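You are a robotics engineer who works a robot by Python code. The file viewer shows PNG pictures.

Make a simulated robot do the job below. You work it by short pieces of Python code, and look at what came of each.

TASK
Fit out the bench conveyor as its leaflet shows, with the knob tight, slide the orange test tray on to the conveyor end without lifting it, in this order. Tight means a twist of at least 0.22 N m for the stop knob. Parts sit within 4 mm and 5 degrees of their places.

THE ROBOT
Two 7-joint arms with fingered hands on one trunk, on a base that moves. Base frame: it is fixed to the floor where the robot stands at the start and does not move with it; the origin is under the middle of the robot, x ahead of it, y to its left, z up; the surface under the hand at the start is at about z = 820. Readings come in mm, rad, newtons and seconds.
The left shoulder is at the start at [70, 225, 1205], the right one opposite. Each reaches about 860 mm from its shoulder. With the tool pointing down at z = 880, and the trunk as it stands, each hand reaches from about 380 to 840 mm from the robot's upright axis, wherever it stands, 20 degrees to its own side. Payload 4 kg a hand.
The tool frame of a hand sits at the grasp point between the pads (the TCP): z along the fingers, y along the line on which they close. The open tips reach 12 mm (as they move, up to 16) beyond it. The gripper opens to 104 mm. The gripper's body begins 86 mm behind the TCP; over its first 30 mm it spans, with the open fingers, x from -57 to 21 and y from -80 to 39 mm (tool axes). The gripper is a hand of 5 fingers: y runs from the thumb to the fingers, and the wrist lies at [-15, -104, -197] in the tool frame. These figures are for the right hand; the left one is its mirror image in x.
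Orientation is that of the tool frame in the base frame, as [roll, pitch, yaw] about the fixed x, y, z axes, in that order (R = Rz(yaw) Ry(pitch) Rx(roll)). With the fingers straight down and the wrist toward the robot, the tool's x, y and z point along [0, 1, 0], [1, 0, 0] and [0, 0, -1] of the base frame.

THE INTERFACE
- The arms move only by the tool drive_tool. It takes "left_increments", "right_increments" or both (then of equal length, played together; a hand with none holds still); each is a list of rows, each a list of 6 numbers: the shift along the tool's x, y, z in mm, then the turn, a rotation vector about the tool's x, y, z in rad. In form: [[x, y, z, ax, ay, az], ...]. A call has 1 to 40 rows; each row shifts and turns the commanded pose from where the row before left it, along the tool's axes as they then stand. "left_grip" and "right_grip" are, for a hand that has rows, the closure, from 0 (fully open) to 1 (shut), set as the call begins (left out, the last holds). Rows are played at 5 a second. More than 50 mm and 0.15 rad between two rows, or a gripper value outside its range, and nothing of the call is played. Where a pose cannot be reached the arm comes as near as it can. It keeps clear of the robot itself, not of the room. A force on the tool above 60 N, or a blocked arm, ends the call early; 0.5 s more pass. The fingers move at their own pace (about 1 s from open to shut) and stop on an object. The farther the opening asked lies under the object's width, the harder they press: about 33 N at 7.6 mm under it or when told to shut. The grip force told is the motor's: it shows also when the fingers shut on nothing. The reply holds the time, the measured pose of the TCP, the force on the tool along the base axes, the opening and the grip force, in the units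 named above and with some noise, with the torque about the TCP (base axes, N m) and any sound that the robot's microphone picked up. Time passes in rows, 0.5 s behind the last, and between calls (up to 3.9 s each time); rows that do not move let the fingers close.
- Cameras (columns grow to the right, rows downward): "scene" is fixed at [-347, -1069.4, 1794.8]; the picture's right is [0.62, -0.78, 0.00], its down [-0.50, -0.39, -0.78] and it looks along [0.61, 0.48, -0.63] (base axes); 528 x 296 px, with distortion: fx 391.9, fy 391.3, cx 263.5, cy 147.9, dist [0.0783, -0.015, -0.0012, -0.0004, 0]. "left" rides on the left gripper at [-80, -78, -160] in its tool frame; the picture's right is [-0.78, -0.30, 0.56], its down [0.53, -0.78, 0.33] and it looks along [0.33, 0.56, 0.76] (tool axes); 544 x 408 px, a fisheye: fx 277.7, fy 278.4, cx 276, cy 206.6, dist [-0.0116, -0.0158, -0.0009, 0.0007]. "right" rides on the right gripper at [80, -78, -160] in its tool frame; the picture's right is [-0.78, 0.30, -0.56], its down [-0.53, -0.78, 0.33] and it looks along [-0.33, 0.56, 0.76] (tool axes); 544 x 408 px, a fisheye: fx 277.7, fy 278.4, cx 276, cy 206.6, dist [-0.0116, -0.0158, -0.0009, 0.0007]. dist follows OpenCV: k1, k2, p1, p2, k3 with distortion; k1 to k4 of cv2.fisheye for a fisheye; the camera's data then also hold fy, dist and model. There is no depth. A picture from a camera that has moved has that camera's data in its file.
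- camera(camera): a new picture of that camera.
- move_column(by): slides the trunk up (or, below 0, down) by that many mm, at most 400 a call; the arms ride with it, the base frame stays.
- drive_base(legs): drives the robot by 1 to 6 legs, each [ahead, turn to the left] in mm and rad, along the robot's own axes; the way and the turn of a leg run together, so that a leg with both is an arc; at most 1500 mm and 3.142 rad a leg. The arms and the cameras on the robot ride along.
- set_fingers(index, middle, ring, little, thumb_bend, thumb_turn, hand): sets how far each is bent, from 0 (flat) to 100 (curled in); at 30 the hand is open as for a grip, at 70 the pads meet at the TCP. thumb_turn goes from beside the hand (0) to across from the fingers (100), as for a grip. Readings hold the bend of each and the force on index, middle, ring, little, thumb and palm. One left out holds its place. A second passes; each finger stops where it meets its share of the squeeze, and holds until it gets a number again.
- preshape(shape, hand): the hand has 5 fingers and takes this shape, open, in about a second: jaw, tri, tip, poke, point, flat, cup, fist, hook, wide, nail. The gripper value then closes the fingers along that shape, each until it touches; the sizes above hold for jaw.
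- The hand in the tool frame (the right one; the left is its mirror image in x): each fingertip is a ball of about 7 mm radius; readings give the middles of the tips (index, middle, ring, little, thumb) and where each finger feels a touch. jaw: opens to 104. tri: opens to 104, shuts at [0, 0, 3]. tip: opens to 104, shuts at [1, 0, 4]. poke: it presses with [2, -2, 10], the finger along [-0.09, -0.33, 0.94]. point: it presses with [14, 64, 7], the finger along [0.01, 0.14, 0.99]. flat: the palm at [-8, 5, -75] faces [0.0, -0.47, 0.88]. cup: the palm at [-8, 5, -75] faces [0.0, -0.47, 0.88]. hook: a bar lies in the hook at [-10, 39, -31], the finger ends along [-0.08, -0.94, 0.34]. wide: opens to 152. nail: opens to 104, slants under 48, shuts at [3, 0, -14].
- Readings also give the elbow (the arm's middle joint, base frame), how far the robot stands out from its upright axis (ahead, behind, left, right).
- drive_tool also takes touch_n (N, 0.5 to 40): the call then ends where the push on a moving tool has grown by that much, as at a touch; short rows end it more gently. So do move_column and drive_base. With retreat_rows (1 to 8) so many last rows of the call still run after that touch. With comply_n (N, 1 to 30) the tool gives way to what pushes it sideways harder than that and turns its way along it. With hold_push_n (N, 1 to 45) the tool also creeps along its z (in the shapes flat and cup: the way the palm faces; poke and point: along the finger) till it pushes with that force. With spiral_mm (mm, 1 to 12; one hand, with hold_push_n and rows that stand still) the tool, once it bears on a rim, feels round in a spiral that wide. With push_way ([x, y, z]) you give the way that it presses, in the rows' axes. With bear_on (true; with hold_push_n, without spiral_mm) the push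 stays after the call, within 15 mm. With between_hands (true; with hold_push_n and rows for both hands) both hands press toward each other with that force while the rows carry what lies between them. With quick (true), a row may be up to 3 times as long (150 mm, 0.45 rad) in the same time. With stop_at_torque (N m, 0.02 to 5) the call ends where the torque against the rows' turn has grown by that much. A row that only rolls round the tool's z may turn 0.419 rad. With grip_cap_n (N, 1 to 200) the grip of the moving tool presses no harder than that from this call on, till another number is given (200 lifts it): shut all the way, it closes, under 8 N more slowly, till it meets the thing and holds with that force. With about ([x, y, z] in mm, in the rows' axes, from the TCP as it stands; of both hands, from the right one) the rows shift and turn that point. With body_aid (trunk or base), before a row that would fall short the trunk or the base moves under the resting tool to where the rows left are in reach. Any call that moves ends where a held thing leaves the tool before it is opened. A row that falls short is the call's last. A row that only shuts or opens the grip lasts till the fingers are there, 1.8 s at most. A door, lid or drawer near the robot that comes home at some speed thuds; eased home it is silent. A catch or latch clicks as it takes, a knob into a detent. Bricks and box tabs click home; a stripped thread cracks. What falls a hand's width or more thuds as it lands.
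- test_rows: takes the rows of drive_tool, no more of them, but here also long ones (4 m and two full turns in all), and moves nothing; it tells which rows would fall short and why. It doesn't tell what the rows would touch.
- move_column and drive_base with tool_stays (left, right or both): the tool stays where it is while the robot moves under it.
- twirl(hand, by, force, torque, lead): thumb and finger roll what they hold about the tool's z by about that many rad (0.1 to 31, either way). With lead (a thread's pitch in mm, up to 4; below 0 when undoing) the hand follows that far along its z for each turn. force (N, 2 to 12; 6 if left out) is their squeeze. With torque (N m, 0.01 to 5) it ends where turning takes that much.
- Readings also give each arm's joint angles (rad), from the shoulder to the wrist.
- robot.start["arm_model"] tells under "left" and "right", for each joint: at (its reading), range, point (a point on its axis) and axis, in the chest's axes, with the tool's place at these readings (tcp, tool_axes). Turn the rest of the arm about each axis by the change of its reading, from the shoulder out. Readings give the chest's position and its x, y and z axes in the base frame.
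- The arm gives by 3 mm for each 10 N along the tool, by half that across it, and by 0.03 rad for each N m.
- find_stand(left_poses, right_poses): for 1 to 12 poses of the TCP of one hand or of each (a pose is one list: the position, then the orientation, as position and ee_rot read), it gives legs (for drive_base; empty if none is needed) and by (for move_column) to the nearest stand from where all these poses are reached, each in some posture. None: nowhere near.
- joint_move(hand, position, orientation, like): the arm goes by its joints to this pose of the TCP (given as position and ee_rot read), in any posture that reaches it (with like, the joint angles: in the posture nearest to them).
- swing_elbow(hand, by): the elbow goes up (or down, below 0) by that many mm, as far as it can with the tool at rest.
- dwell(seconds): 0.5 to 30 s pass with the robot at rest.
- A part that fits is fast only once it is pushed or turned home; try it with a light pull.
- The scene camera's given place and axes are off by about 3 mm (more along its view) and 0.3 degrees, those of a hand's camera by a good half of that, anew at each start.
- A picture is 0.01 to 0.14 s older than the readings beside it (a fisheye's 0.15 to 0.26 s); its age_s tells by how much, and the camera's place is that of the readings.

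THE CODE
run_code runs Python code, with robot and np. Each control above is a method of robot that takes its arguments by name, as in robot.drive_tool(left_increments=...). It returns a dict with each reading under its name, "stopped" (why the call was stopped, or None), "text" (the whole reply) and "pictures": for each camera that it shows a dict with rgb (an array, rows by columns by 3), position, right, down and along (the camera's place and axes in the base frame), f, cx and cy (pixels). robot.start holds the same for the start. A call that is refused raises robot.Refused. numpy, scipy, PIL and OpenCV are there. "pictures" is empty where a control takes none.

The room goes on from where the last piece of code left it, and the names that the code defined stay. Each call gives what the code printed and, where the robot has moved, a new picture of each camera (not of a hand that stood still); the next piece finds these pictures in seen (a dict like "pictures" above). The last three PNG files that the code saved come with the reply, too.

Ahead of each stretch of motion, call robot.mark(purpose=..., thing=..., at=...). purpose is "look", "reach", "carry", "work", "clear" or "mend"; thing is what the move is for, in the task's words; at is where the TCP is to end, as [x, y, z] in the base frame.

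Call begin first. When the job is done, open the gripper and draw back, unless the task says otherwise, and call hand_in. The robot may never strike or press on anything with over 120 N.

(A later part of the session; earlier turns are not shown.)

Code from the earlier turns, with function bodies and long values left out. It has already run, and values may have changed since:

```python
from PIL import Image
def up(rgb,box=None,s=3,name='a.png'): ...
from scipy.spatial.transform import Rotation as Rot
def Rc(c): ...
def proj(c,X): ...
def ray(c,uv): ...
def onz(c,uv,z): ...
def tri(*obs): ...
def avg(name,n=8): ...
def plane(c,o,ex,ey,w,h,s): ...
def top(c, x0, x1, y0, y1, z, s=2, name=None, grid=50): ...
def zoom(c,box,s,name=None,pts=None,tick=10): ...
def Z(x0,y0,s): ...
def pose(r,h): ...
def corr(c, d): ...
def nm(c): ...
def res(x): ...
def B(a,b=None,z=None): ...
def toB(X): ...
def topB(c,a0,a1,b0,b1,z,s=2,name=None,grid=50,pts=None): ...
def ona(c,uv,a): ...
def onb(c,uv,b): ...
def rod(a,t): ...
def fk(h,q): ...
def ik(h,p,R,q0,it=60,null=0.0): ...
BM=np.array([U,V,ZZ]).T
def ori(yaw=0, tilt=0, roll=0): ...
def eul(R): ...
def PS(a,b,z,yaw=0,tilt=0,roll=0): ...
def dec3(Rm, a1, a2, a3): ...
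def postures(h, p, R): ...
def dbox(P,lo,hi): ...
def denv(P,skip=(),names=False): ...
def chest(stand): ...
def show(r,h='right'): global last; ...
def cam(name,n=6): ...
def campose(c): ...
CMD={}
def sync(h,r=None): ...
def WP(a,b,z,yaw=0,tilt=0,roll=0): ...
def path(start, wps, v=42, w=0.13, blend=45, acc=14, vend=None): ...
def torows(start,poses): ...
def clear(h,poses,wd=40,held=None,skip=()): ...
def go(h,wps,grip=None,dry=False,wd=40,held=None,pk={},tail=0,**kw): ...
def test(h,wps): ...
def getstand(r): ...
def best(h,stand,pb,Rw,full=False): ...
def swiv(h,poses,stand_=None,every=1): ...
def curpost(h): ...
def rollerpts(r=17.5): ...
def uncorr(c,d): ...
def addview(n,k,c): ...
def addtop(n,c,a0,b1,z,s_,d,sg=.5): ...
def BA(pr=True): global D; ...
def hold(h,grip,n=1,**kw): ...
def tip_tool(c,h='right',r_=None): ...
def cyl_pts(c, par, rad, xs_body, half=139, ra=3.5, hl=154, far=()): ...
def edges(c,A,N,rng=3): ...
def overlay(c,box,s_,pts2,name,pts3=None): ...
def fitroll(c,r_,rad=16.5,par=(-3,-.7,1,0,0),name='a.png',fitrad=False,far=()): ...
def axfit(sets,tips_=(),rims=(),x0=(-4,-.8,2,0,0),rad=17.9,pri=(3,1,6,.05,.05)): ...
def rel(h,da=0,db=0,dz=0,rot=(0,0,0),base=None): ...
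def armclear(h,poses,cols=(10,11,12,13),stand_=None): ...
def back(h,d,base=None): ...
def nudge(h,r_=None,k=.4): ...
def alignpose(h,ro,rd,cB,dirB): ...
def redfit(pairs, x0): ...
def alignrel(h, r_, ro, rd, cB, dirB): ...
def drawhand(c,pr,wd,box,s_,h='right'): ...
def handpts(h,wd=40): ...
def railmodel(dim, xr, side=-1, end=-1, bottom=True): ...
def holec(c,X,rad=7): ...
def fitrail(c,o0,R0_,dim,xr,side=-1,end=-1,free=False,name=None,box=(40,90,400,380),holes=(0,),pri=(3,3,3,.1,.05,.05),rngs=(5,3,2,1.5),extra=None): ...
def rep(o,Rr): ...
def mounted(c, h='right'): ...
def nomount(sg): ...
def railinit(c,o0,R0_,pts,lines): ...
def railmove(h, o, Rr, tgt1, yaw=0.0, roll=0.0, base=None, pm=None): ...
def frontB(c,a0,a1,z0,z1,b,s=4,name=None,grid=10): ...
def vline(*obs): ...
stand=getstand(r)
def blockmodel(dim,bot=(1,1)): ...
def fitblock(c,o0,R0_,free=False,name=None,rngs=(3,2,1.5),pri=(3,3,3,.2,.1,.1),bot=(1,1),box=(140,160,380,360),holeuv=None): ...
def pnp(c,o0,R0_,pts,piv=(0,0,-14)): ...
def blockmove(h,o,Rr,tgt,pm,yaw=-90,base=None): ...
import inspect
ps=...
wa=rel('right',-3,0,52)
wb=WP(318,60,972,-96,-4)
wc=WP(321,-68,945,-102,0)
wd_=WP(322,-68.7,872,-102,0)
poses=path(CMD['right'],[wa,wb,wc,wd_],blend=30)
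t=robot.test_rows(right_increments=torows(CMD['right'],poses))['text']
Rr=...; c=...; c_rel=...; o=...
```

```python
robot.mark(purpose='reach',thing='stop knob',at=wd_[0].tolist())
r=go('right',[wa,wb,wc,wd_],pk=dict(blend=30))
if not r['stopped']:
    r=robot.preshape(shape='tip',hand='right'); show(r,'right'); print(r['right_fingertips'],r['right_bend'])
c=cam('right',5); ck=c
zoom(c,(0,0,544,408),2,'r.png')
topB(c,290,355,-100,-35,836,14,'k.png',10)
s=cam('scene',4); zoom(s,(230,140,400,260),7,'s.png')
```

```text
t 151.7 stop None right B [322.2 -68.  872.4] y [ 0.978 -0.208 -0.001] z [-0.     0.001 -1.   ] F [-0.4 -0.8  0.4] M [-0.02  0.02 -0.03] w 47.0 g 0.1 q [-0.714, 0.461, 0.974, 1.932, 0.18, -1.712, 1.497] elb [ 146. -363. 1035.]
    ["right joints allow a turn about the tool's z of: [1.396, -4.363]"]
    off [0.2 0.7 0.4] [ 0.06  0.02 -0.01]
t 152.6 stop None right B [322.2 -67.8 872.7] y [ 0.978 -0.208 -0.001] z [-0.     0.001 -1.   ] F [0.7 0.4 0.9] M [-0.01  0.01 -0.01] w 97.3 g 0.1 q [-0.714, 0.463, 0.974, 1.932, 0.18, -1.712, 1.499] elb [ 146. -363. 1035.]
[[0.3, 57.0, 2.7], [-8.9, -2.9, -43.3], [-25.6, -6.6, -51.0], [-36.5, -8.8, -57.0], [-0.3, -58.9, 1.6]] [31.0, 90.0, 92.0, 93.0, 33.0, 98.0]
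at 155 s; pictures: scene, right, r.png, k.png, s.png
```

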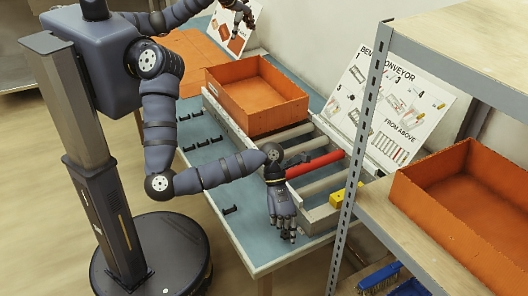

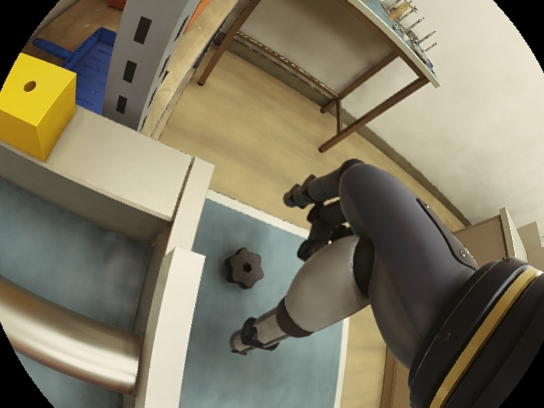

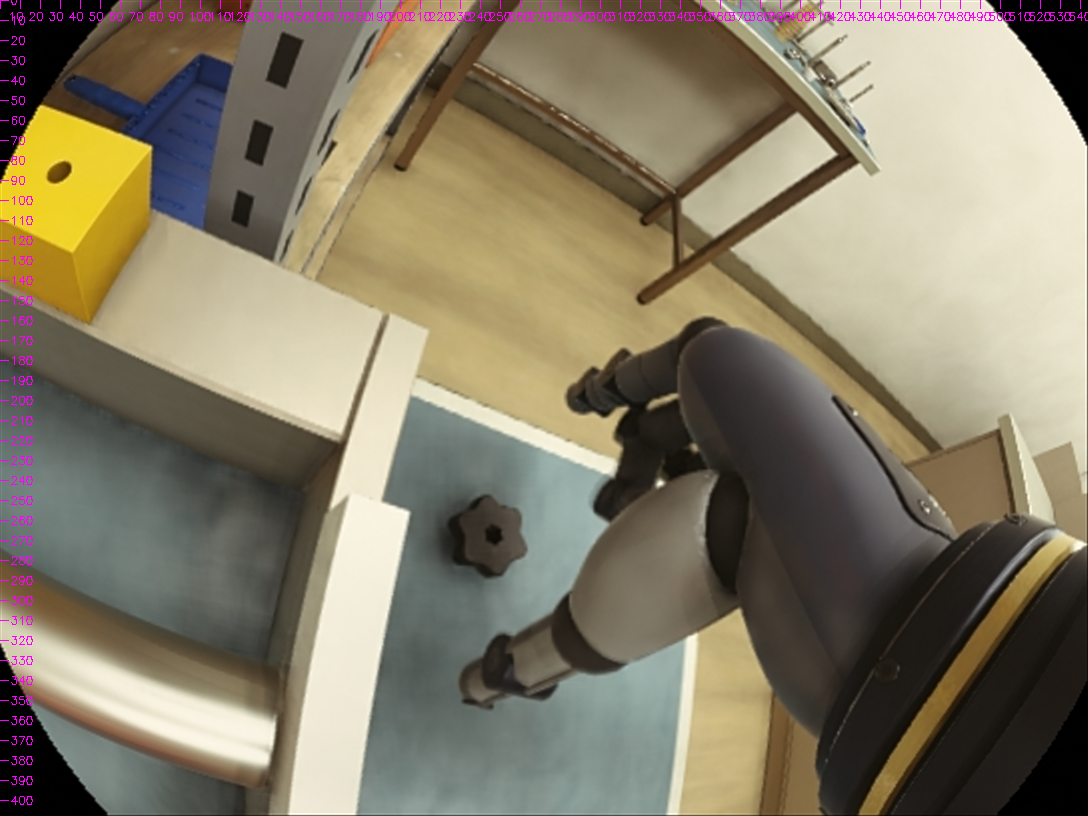

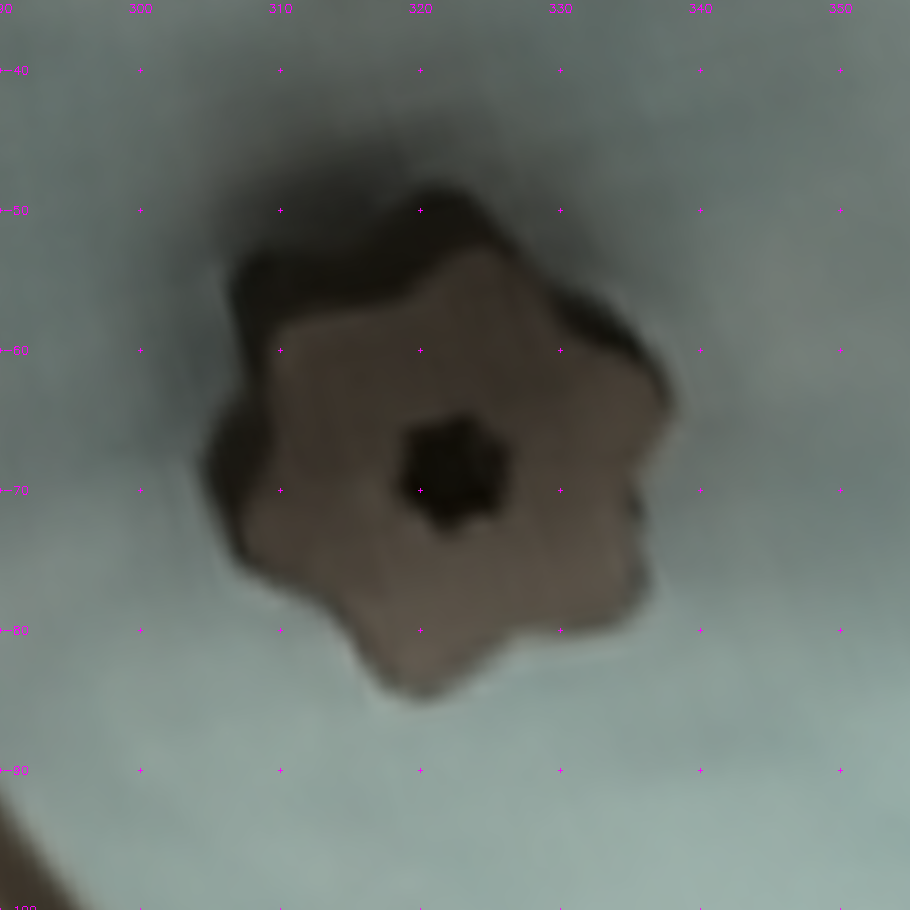

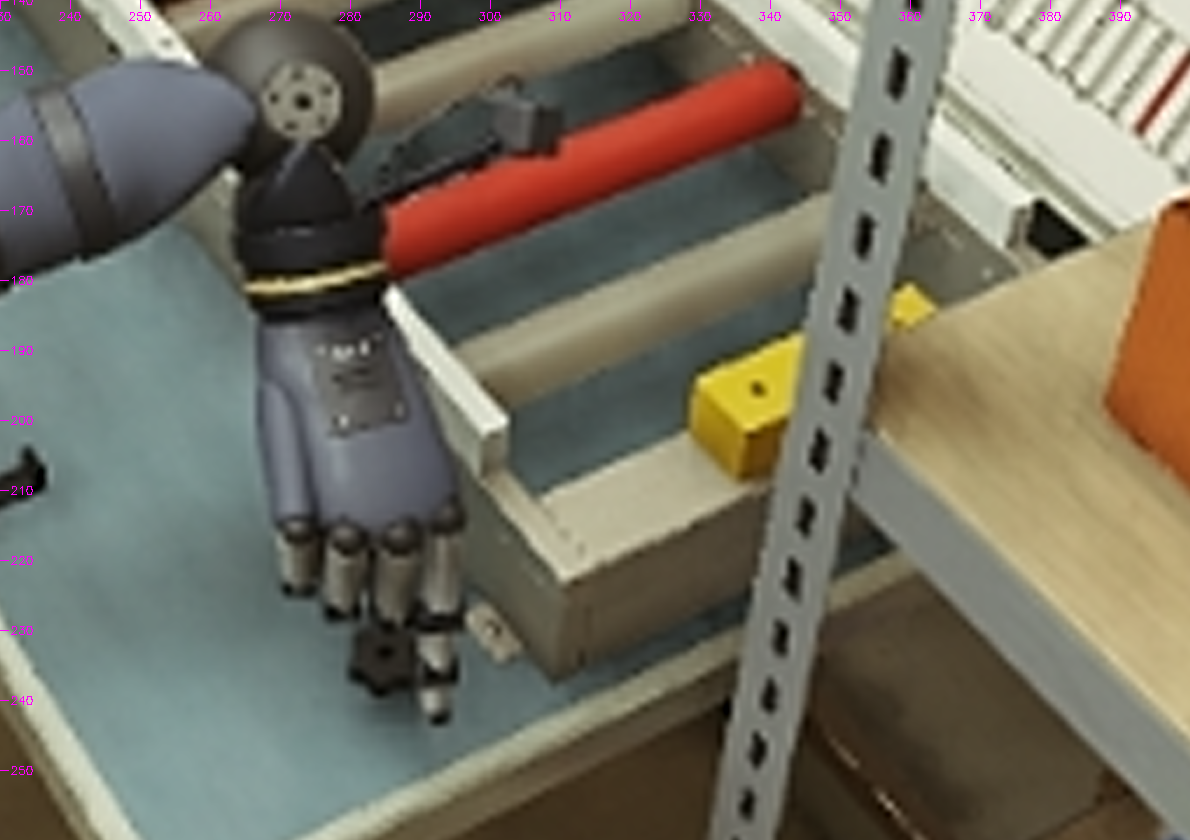

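```python
pm,Rm=mounted(c,'right')
q=holec(c,B(322.4,-68.8,836),6); K=onz(c,q,836); print('knob',toB(K).round(1),'tool',toB(pm).round(1),'cmd',toB(CMD['right'][0]).round(1))
d=toB(K)-toB(pm)
w=rel('right',d[0]+0.5,d[1]-0.3,833.5-toB(CMD['right'][0])[2],rot=(0,0,2.5))
print(toB(w[0]))
robot.mark(purpose='reach',thing='stop knob',at=w[0].tolist())
r=go('right',[w],grip=0.58,pk=dict(v=14,acc=6,vend=4))
print(r['right_fingertips'])
c=cam('right',4); pm,Rm=mounted(c,'right')
tips=[pm+Rm@np.array(r['right_fingertips'][i]) for i in (0,4)]; print([toB(t).round(1) for t in tips])
topB(c,290,355,-100,-35,836,14,'k.png',10,pts=[toB(t) for t in tips]+[toB(pm)])
zoom(c,(180,170,360,350),6,'r.png')
```

```text
knob [322.3 -68.6 836. ] tool [322.2 -68.4 872.9] cmd [322.  -68.7 872. ]
[322.56362877 -69.23517037 833.5       ]
t 157.4 stop None right B [321.7 -69.2 835.5] y [ 0.986 -0.169 -0.001] z [-0.001 -0.003 -1.   ] F [ 0.9 -0.3 -0.3] M [0.   0.   0.01] w 42.2 g 0.1 q [-0.709, 0.436, 0.904, 1.859, 0.145, -1.59, 1.51] elb [ 142. -364. 1029.]
    ["right joints allow a turn about the tool's z of: [0.698, -4.363]"]
    off [-0.9  0.   2. ] [-0.16  0.06 -0.22]
[[-0.3, 27.9, 3.3], [-9.0, -3.8, -47.8], [-24.4, -7.2, -55.5], [-36.7, -8.3, -62.3], [0.1, -28.0, 3.0]]
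[array([350.6, -73.6, 833.2]), array([295.5, -63.9, 833.6])]
at 157 s; pictures: scene, right, k.png, r.png
```

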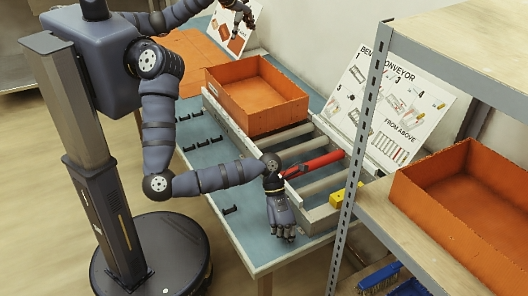

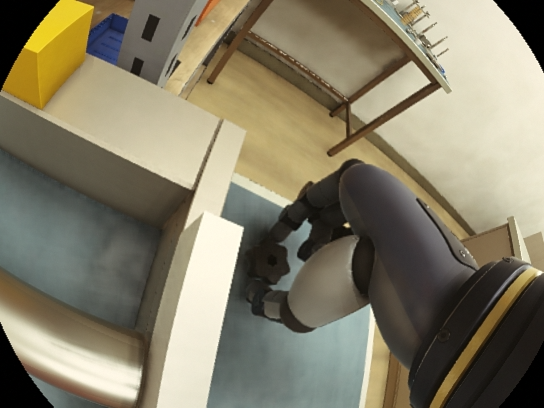

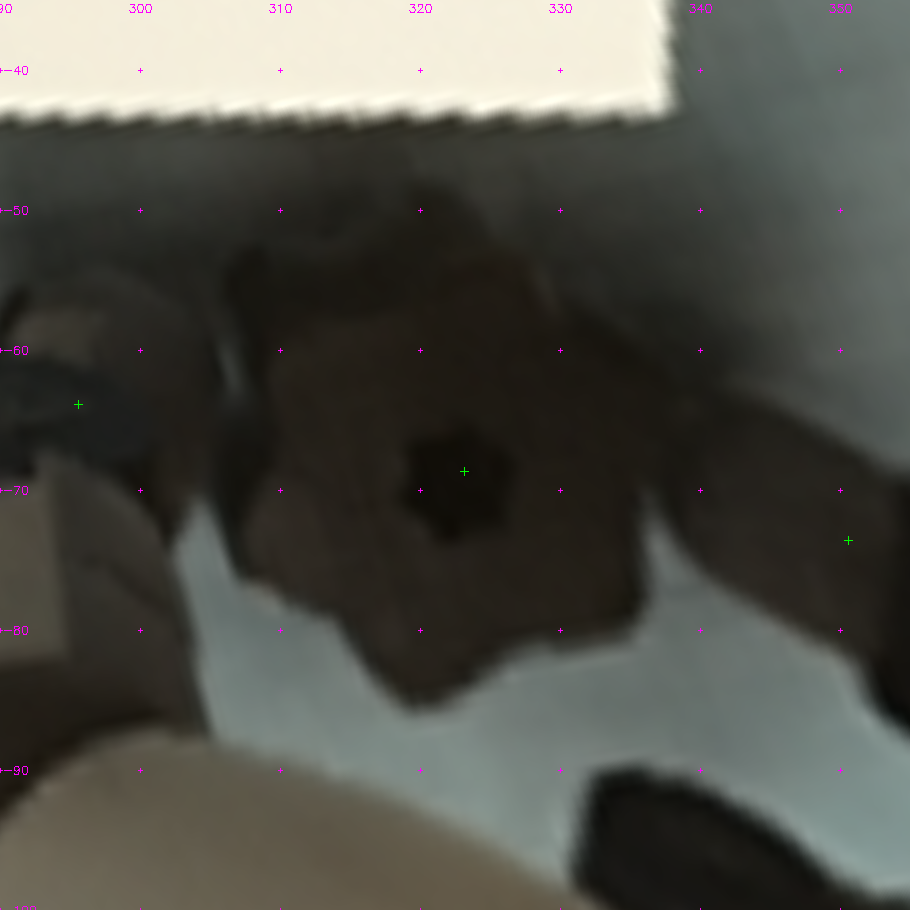

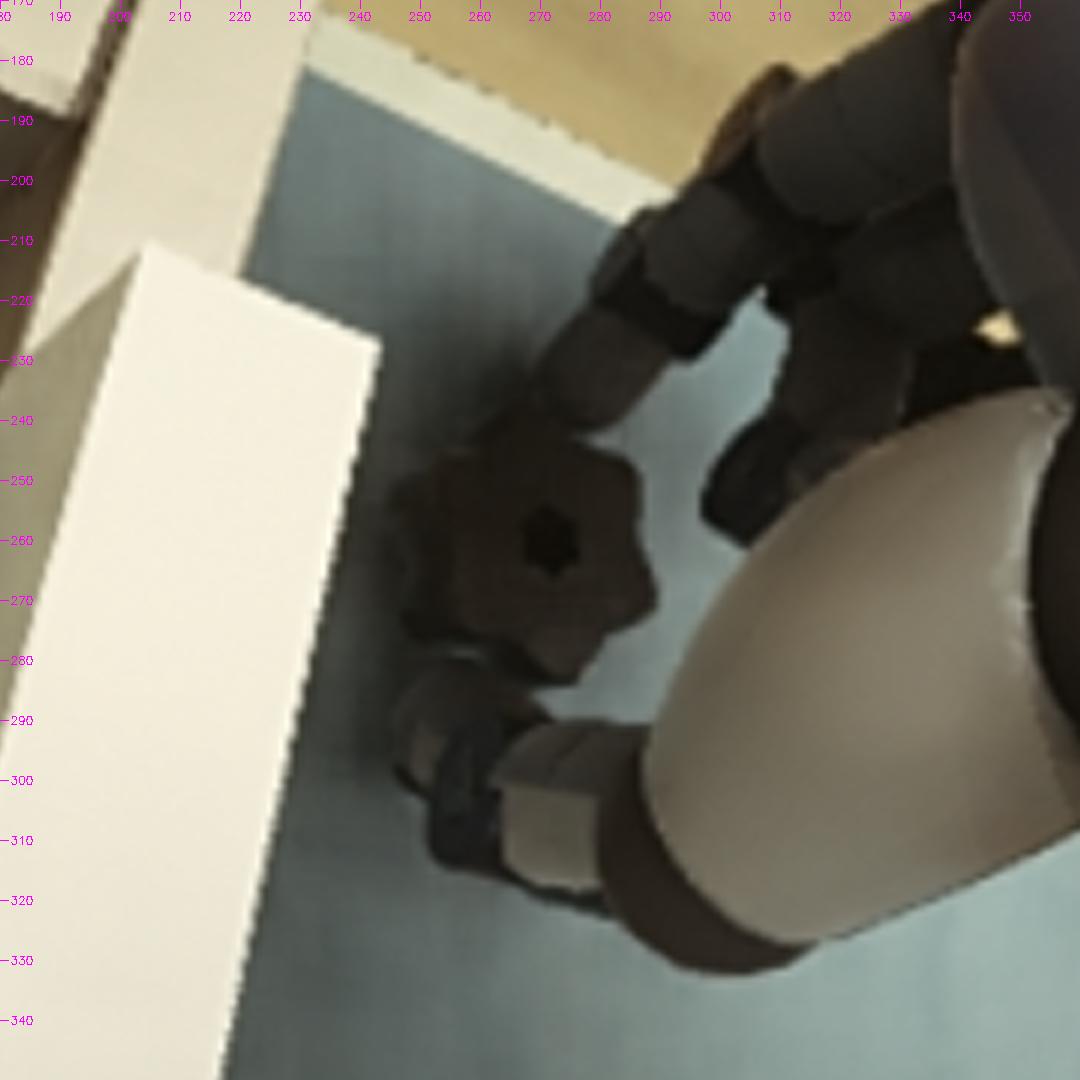

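```python
for i in range(4):
    c=cam('right',2); pm,Rm=mounted(c,'right'); q=holec(c,B(322.4,-68.8,836),6); print(toB(pm).round(1),q.round(1),toB(onz(c,q,836)).round(1))
qk=holec(ck,B(322.4,-68.8,836),6)
zoom(c,(230,220,310,310),12,'r.png')
im=np.array(Image.open('r.png')).astype(float); Image.fromarray(np.clip(255*(im/110)**0.8,0,255).astype(np.uint8)).save('r.png')
```

```text
[323.1 -68.6 836.5] [271.6 260. ] [322.6 -69.4 836. ]
[323.1 -68.6 836.5] [271.7 260.1] [322.6 -69.5 836. ]
[323.1 -68.6 836.5] [271.6 260.1] [322.6 -69.5 836. ]
[323.1 -68.6 836.5] [271.7 260.1] [322.6 -69.5 836. ]
at 157 s; pictures: r.png
```

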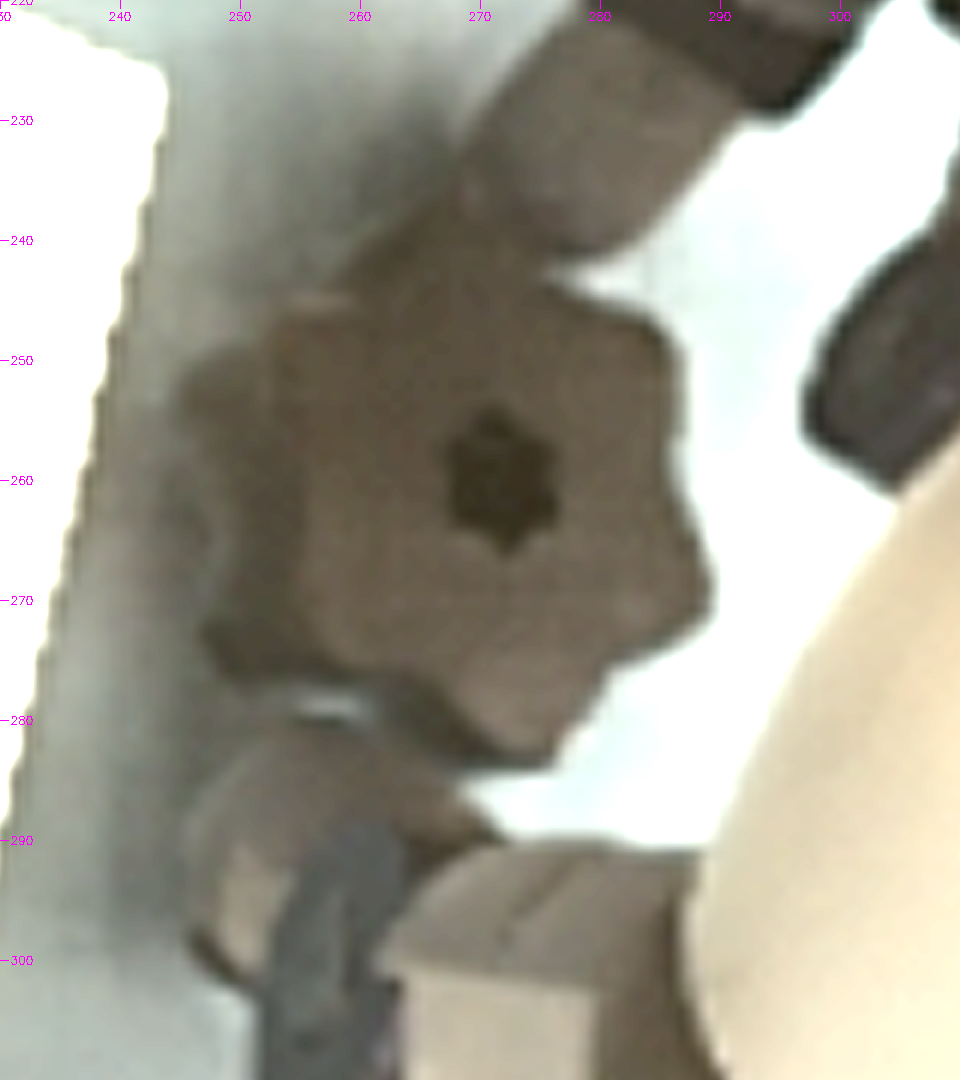

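```python
w=rel('right',0,-0.4,-2)
robot.mark(purpose='reach',thing='stop knob',at=w[0].tolist())
rows=torows(CMD['right'],[w])+[[0]*6]*2
r=robot.drive_tool(right_increments=rows,right_grip=1.0,grip_cap_n=10); show(r,'right'); CMD['right']=w
print(r['right_fingertips'],r['right_finger forces'],r.get('right_touch'))
c=cam('right',5); pm,Rm=mounted(c,'right'); print(toB(pm).round(1))
def bright(c,box,s,name,top=110,pts=None):
    zoom(c,box,s,name,pts) if pts is not None else zoom(c,box,s,name)
    im=np.array(Image.open(name)).astype(float); Image.fromarray(np.clip(255*(im/top)**0.8,0,255).astype(np.uint8)).save(name)
bright(c,(230,220,310,310),12,'r.png')
q=holec(c,B(322.4,-68.8,836),6); print(q, toB(onz(c,q,836)).round(1))
```

```text
t 158.5 stop None right B [321.6 -70.1 832.5] y [ 0.986 -0.169 -0.002] z [-0.002 -0.003 -1.   ] F [ 0.2  0.1 -0.3] M [0.01 0.   0.01] w 31.9 g 9.4 q [-0.709, 0.433, 0.901, 1.857, 0.143, -1.587, 1.51] elb [ 141. -366. 1029.]
    ["right joints allow a turn about the tool's z of: [0.698, -4.363]"]
[[0.6, 20.3, 4.3], [-9.1, -2.7, -48.6], [-24.5, -5.9, -57.3], [-36.7, -8.6, -64.2], [0.0, -21.6, 2.2]] [6.0, 0.0, 0.0, 0.0, 6.0, 0.1] [[0.7, 17.8, 4.9], None, None, None, [2.3, -17.1, 2.9]]
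[322.5 -69.2 833.9]
[272.24825784 258.18423345] [322.4 -68.7 836. ]
at 158 s; pictures: scene, right, r.png
```

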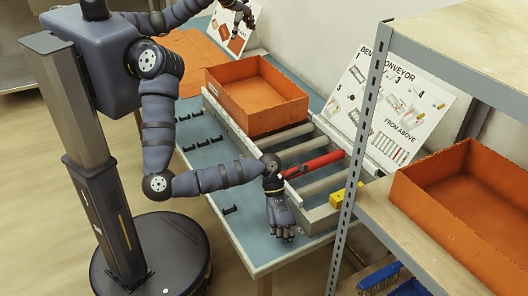

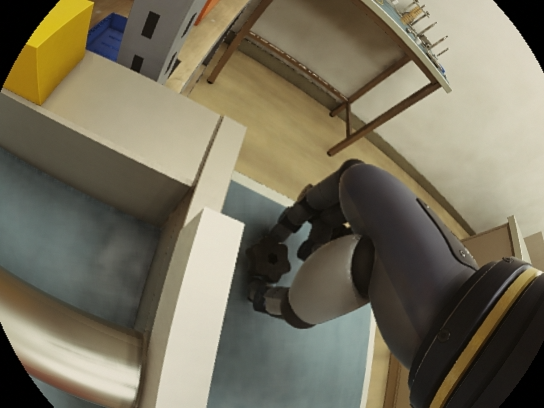

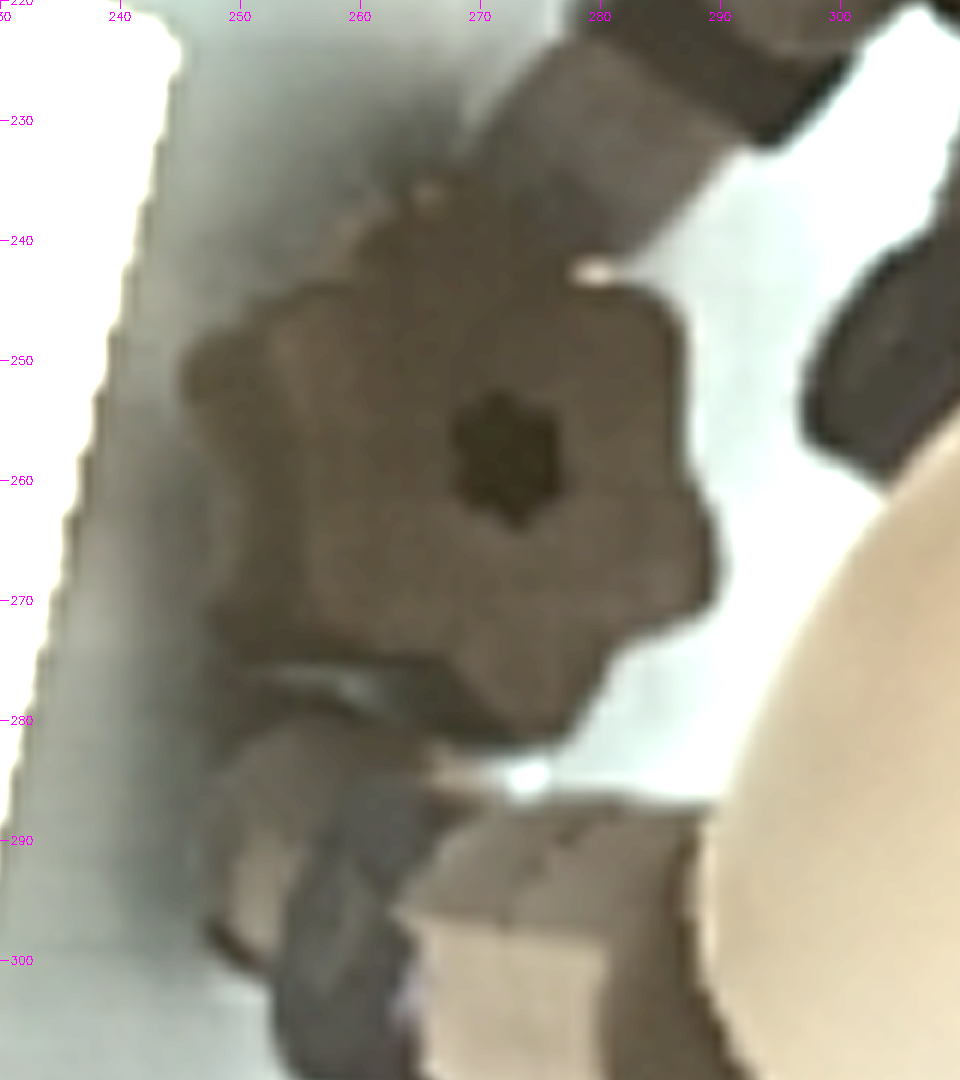

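```python
Kt=Rm.T@(onz(c,q,836)-pm); print('knob top in tool',Kt.round(1)); qK=q.copy(); c_k=c
wa=rel('right',3,0,115)
wb=WP(330,20,985,-95,0)
wc=WP(337.5,146.8,988,-90,0)
poses=path(CMD['right'],[wa,wb,wc],blend=35,acc=10,vend=10)
held=np.array([[0,0,8,18.]])
t=robot.test_rows(right_increments=torows(CMD['right'],poses))['text']; print(t, clear('right',poses,32,held),armclear('right',poses))
if 'every row' in t:
    robot.mark(purpose='carry',thing='stop knob',at=wc[0].tolist())
    r=go('right',[wa,wb,wc],pk=dict(blend=35,acc=10,vend=10))
    print(r['right_fingertips'],r['right_finger forces'],r.get('right_touch'))
    c=cam('right',6); pm,Rm=mounted(c,'right'); print(toB(pm).round(1))
    zoom(c,(170,190,330,320),7,'r2.png')
    bright(c,(230,220,310,310),12,'r.png',160)
```

```text
knob top in tool [ 0.5 -0.2 -2.1]
every row is in reach
right fingertips at the last pose, as now bent (base frame): [[471.0, -777.0, 985.0], [472.0, -751.0, 1038.0], [459.0, -742.0, 1046.0], [449.0, -737.0, 1053.0], [488.0, -738.0, 986.0]] {('hand', 'table'): (7, 0), ('hand', 'post'): (20, 10), ('hand', 'shelf'): (23, 11), ('held', 'table'): (-9, 0)} {10: (86, 'railN', 0), 11: (86, 'railN', 0), 12: (86, 'railN', 0), 13: (86, 'railN', 0)}
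t 161.4 stop None right B [337.5 147.7 988.6] y [ 1.    -0.004 -0.002] z [-0.002 -0.002 -1.   ] F [-1.  -0.1 -0.2] M [-0.06  0.02  0.02] w 29.8 g 10.4 q [-0.372, 1.122, 0.679, 1.475, 0.466, -1.749, 1.463] elb [ 221. -174. 1134.]
    ["right joints allow a turn about the tool's z of: [1.396, -2.443]"]
    off [0.  0.9 0.6] [-0.11  0.09 -0.21]
[[0.6, 20.3, 4.3], [-9.2, -2.2, -57.4], [-24.4, -5.0, -64.8], [-36.9, -6.1, -69.6], [0.0, -21.6, 2.2]] [8.4, 0.1, 0.1, 0.0, 8.3, 0.0] [[0.3, 17.0, 4.5], None, None, None, [2.2, -16.1, 3.3]]
[338.6 148.3 989.2]
at 161 s; pictures: scene, right, r2.png, r.png
```

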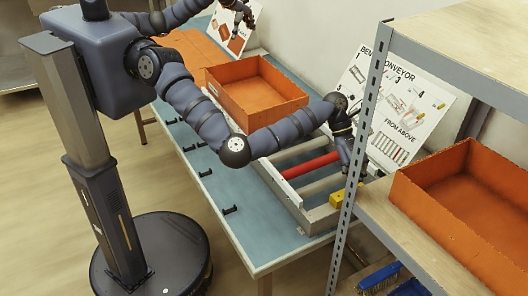

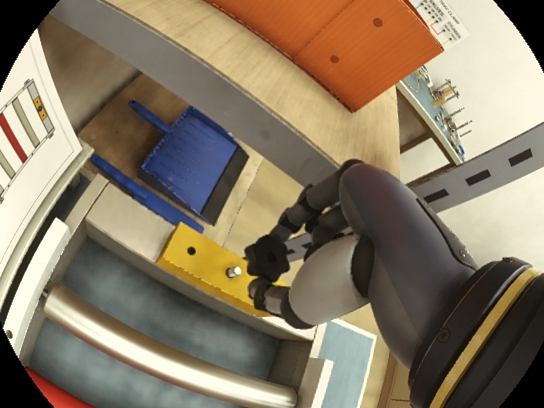

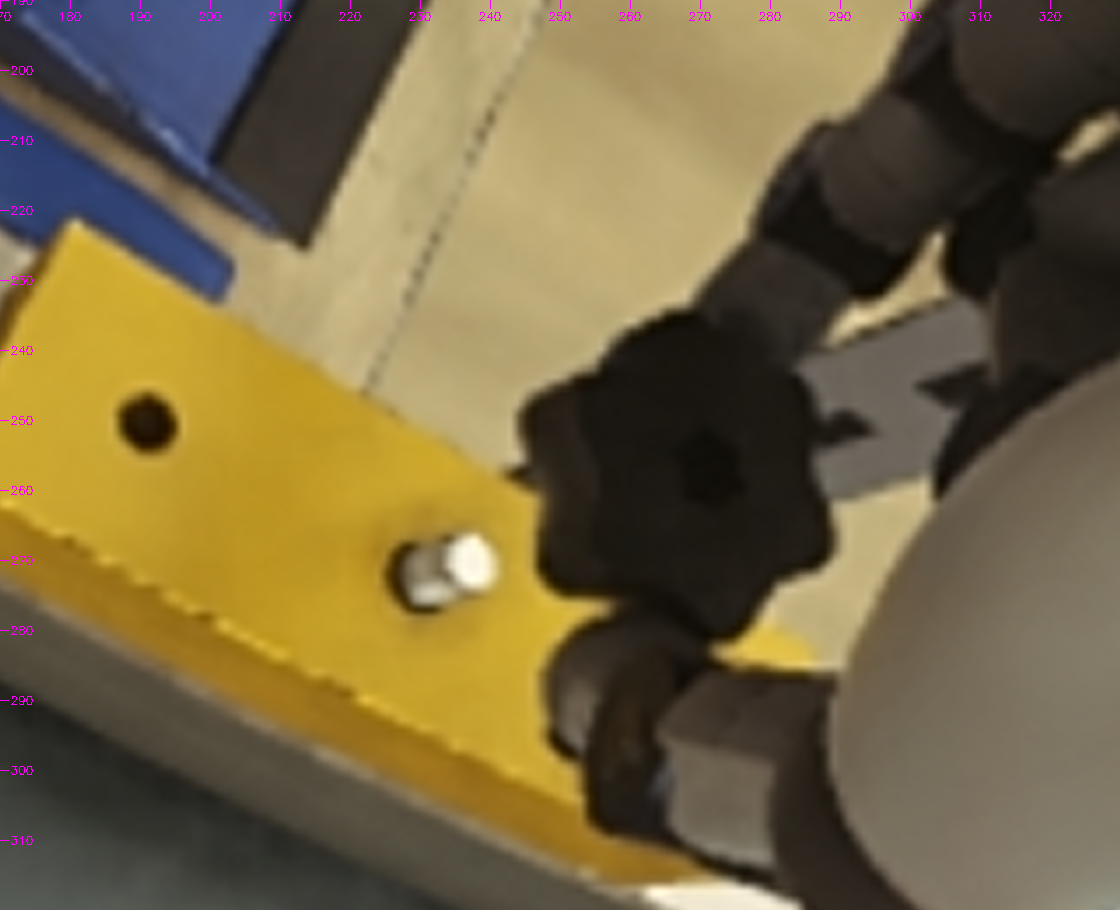

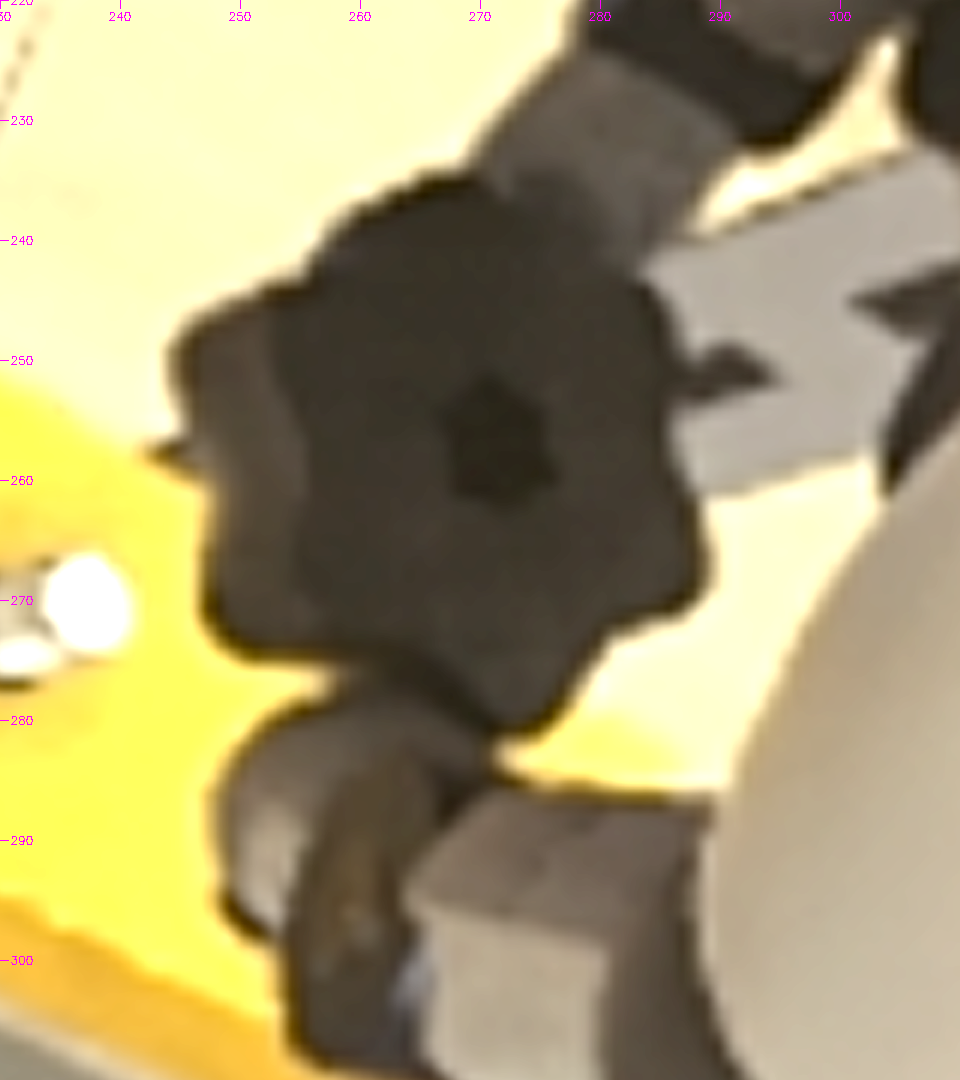

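```python
q=holec(c,pm+Rm@np.array([1.2,0.7,-2.1]),6); print('knob hole px',q)
def ontool(c,uv,zt):
    pm,Rm=mounted(c,'right'); o_=Rm.T@(np.array(c['position'])-pm); d_=Rm.T@ray(c,uv); return o_+d_*(zt-o_[2])/d_[2]
Kt=ontool(c,q,-2.1); print('Kt',Kt.round(2))
o2,R2,_=fitblock(c,B(337,148,923.5),BM@Rot.from_euler('z',-90,degrees=True).as_matrix(),name='fit.png',box=(130,190,330,330),pri=(3,3,2,.03,.03,.05))
print('block top centre',toB(o2).round(1))
for z in (935,937,939,941): print(z,toB(onz(c,(237.2,270.4),z)).round(1),toB(onz(c_rel,(296.5,265.3),z)).round(1))
print('hole',toB(onz(c,(229.8,272.3),toB(o2)[2])).round(1), 'knob',toB(pm+Rm@Kt).round(1))
print(tri((c,(237.2,270.4)),(c_rel,(296.5,265.3))), toB(tri((c,(237.2,270.4)),(c_rel,(296.5,265.3)))[0]))
zoom(c,(218,258,250,286),30,'r.png')
```

```text
knob hole px [271.34034653 257.05074257]
Kt [ 1.43  0.24 -2.1 ]
fit [-2.2 -1.9  4.2] [-4.03  0.72  0.27] [ 36.   32.3 120. ] cost 11.4 sd [0.133 0.428 1.089 0.008 0.006 0.006]
  holes at bottom [[333.6, 190.4, 896.0], [333.8, 150.4, 895.5], [334.0, 110.4, 894.9]] up [ 0.07  -0.012  0.997]
block top centre [336.1 150.  927.7]
935 [338.4 148.  935. ] [337.3 146.9 935. ]
937 [337.7 148.7 937. ] [336.6 148.1 937. ]
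939 [337.  149.5 939. ] [335.8 149.2 939. ]
941 [336.3 150.2 941. ] [335.1 150.4 941. ]
hole [336.1 150.9 927.7] knob [338.8 149.7 991.3]
(array([ 482.5, -757.3,  940.8]), [[-0.3, 0.6], [0.4, -0.8]]) [335.77469728 150.13923856 940.8       ]
at 161 s; pictures: fit.png, r.png
```

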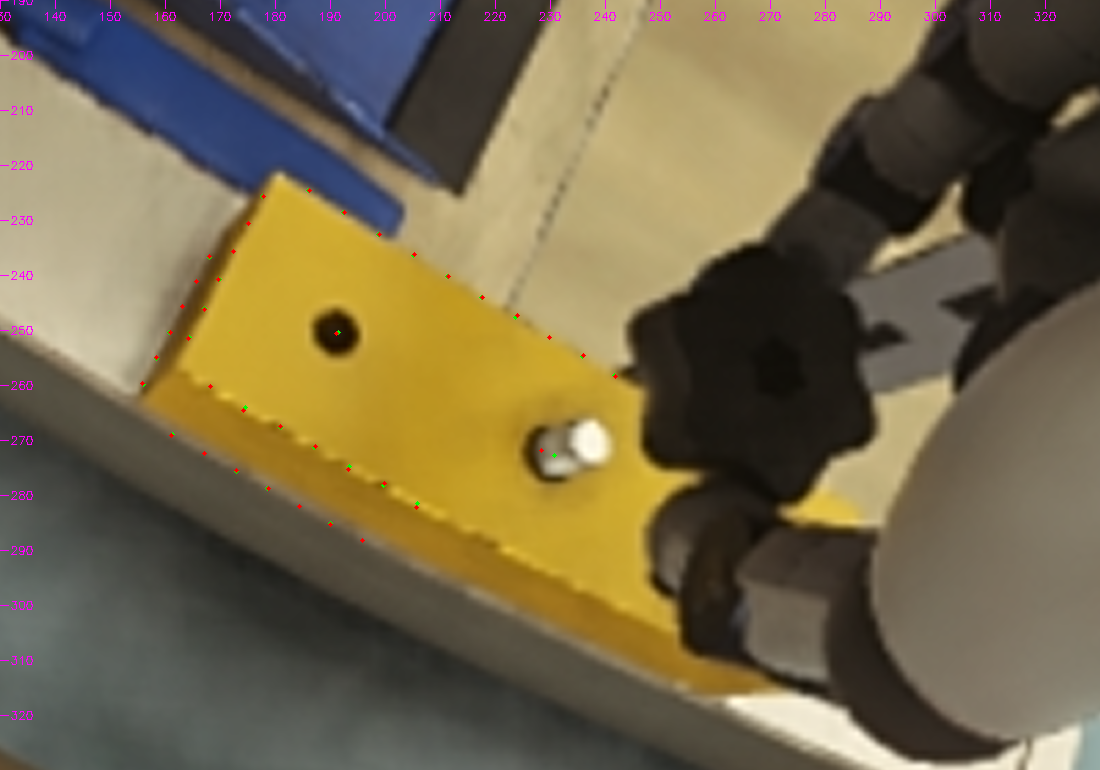

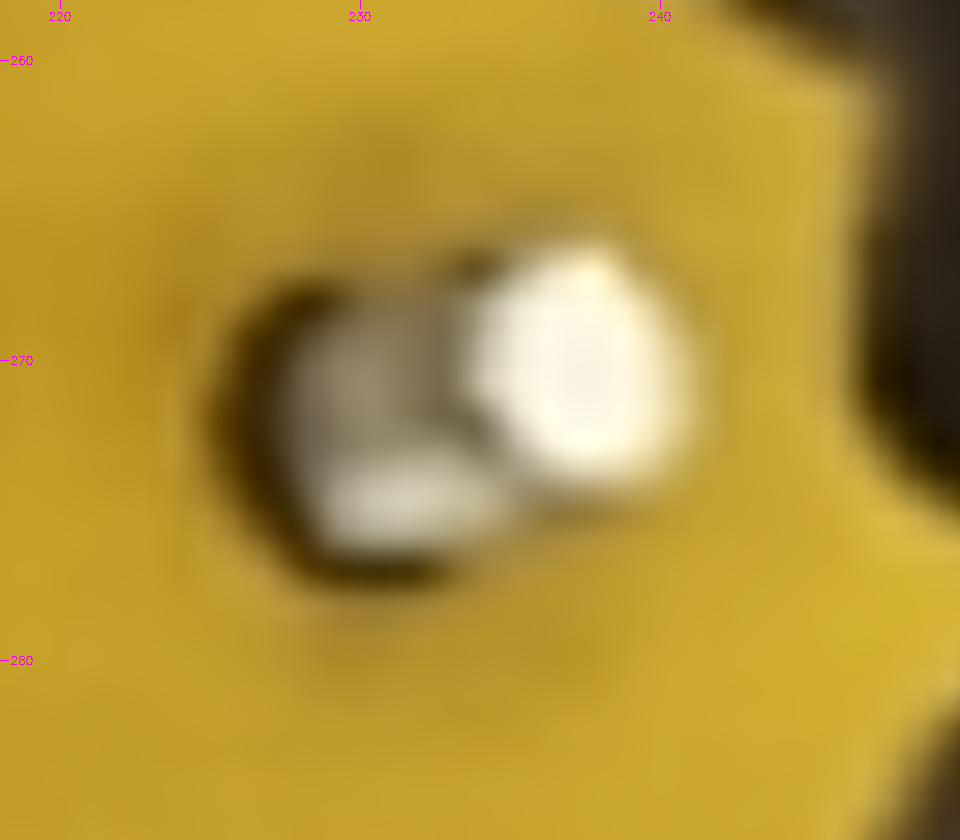

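```python
w1=rel('right',-1.5,-0.6,-28); w2=rel('right',-1.5,-0.6,-50)
robot.mark(purpose='carry',thing='stop knob',at=w2[0].tolist())
p1=path(CMD['right'],[w1],v=5,acc=4,vend=5); p2=path(w1,[w2],v=2,acc=5,vend=5)
rows=torows(CMD['right'],p1+p2); print(len(rows))
r=robot.drive_tool(right_increments=rows,touch_n=2.5); show(r,'right')
if r['stopped']: sync('right',r)
else: CMD['right']=w2
print(r['right_fingertips'],r['right_finger forces'],r.get('right_touch'))
c=cam('right',6); pm,Rm=mounted(c,'right'); print(toB(pm).round(1))
bright(c,(200,210,320,310),9,'r.png',200)
q=holec(c,pm+Rm@Kt,6); print(q,ontool(c,q,-2.1))
```

```text
18
t 165.6 stop stopped in row 18 (right hand): the force on the tool changed by as much as was asked; the commanded pose now lies on the row's line, as far along as the tool got right B [337.2 145.5 942.2] y [ 1.    -0.004 -0.002] z [-0.002 -0.002 -1.   ] F [ 1.7 -1.2 -0.4] M [ 0.02 -0.05  0.  ] w 28.0 g 10.3 q [-0.347, 1.07, 0.588, 1.438, 0.428, -1.663, 1.503] elb [ 215. -175. 1111.]
    ["right joints allow a turn about the tool's z of: [1.396, -2.443]", "stopped in row 18 (right hand): the force on the tool changed by as much as was asked; the commanded pose now lies on the row's line, as far along as the tool got"]
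[[-0.1, 22.2, 4.3], [-9.2, -2.2, -57.4], [-25.1, -5.7, -66.3], [-37.3, -6.1, -71.8], [-1.4, -20.3, 3.0]] [9.8, 0.0, 0.1, 0.0, 7.7, 0.0] [[1.0, 16.1, 4.4], None, None, None, [1.6, -16.1, 3.2]]
[337.5 146.3 942.1]
[272.09163636 257.44072727] [ 0.77970774  0.27618182 -2.1       ]
at 166 s; pictures: scene, right, r.png
```

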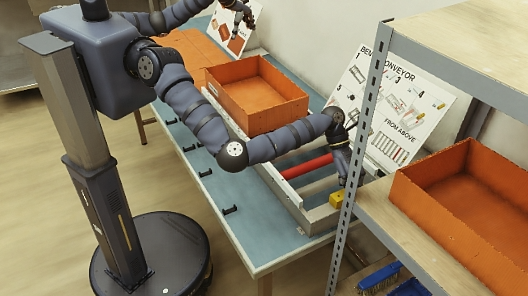

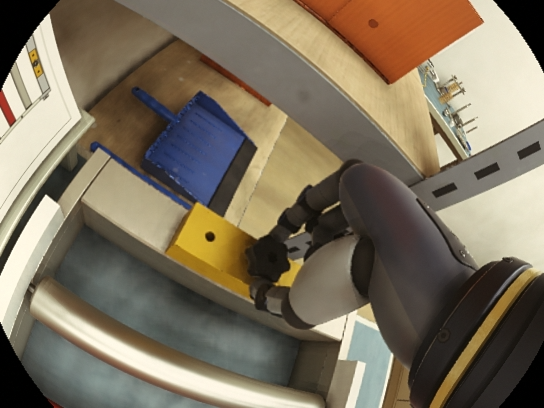

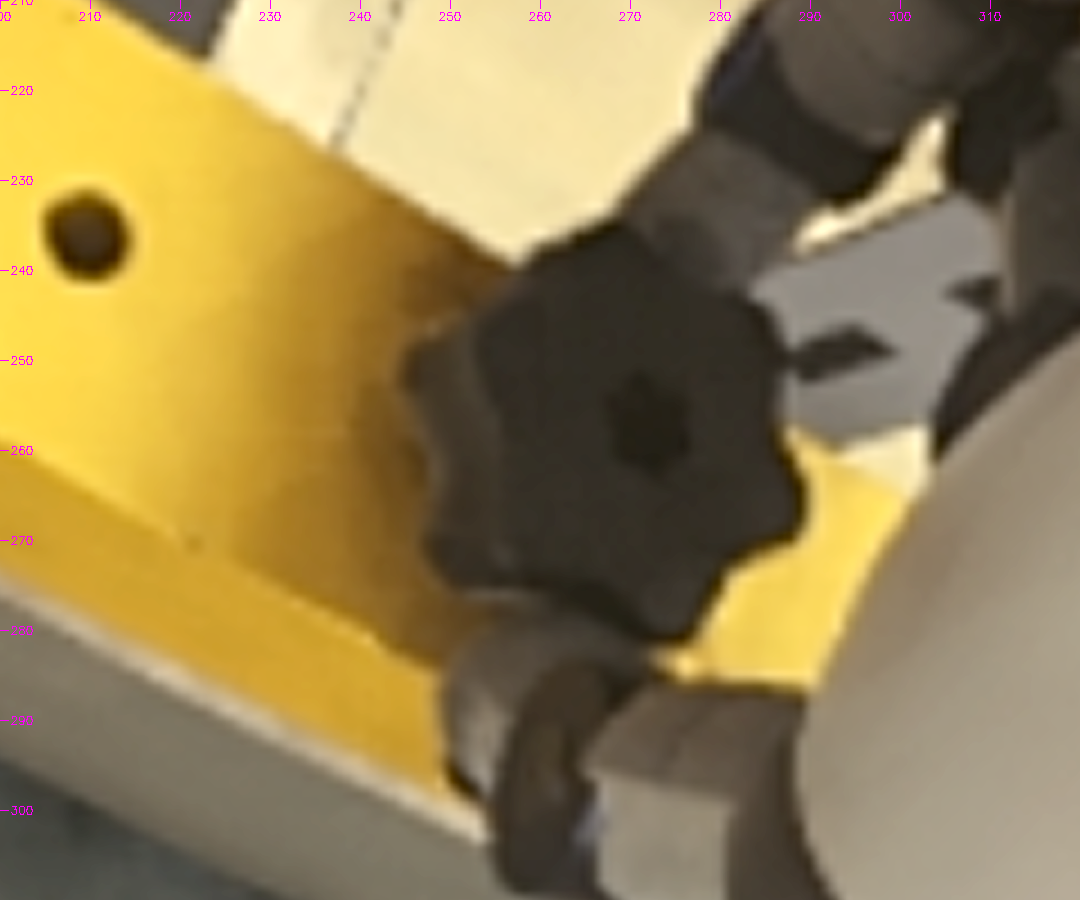

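```python
c_t0=c
robot.mark(purpose='work',thing='stop knob',at=(CMD['right'][0]+[0,0,-1.25]).tolist())
r=robot.twirl(hand='right',by=6.28,force=6,torque=0.3,lead=1.25); show(r,'right'); sync('right',r)
print('\n'.join(l for l in r['text'].split('\n') if not l.startswith('left')))
c=cam('right',6); pm,Rm=mounted(c,'right'); print(toB(pm).round(1))
bright(c,(200,210,320,310),9,'r.png',200)
q=holec(c,pm+Rm@Kt,6); print(q,ontool(c,q,-2.1))
```

```text
t 184.1 stop None right B [335.  146.9 940.3] y [ 1.    -0.004 -0.002] z [-0.002 -0.002 -1.   ] F [ 0.5 -0.1 -0.1] M [ 0.01 -0.02 -0.03] w 32.2 g 0.1 q [-0.342, 1.07, 0.581, 1.435, 0.429, -1.662, 1.504] elb [ 213. -175. 1114.]
    ['fingers rolled: 6.266', 'strokes: 9']
time: 184.1
right_position: [479.8, -755.4, 940.3]
right_ee_rot: [-3.14, 0.002, -0.395]
right_force: [-0.3, -0.4, -0.1]
right_moment: [-0.02, 0.0, -0.03]
right_width: 32.2
right_grasp_force: 0.1
right_shape: tip
right_bend: [56.0, 95.0, 97.0, 99.0, 60.0, 100.0]
right_finger forces: [0.0, 0.1, 0.0, 0.1, 0.0, 0.1]
right_fingertips: [[6.1, 25.1, 5.0], [-9.0, -2.7, -51.6], [-25.1, -5.9, -59.0], [-37.0, -7.3, -64.6], [-7.7, -24.8, 2.7]]
right_joint angles: [-0.342, 1.07, 0.581, 1.435, 0.429, -1.662, 1.504]
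right_elbow: [228.8, -519.9, 1114.5]
trunk travel left (down, up): [-755.0, 185.0]
robot x, y, heading: [190.3, -2.3, 0.001]
stands out: [663.0, 270.0, 308.0, 808.0]
chest position: [191.3, -0.4, 1257.7]
chest axes: [[1.0, 0.0002, -0.0001], [-0.0002, 1.0, 0.0003], [0.0001, -0.0003, 1.0]]
fingers rolled: 6.266
strokes: 9
[335.2 148.5 941.3]
[273.3080895  256.90791738] [ 0.02620365  1.10982152 -2.1       ]
at 184 s; pictures: scene, right, r.png
```

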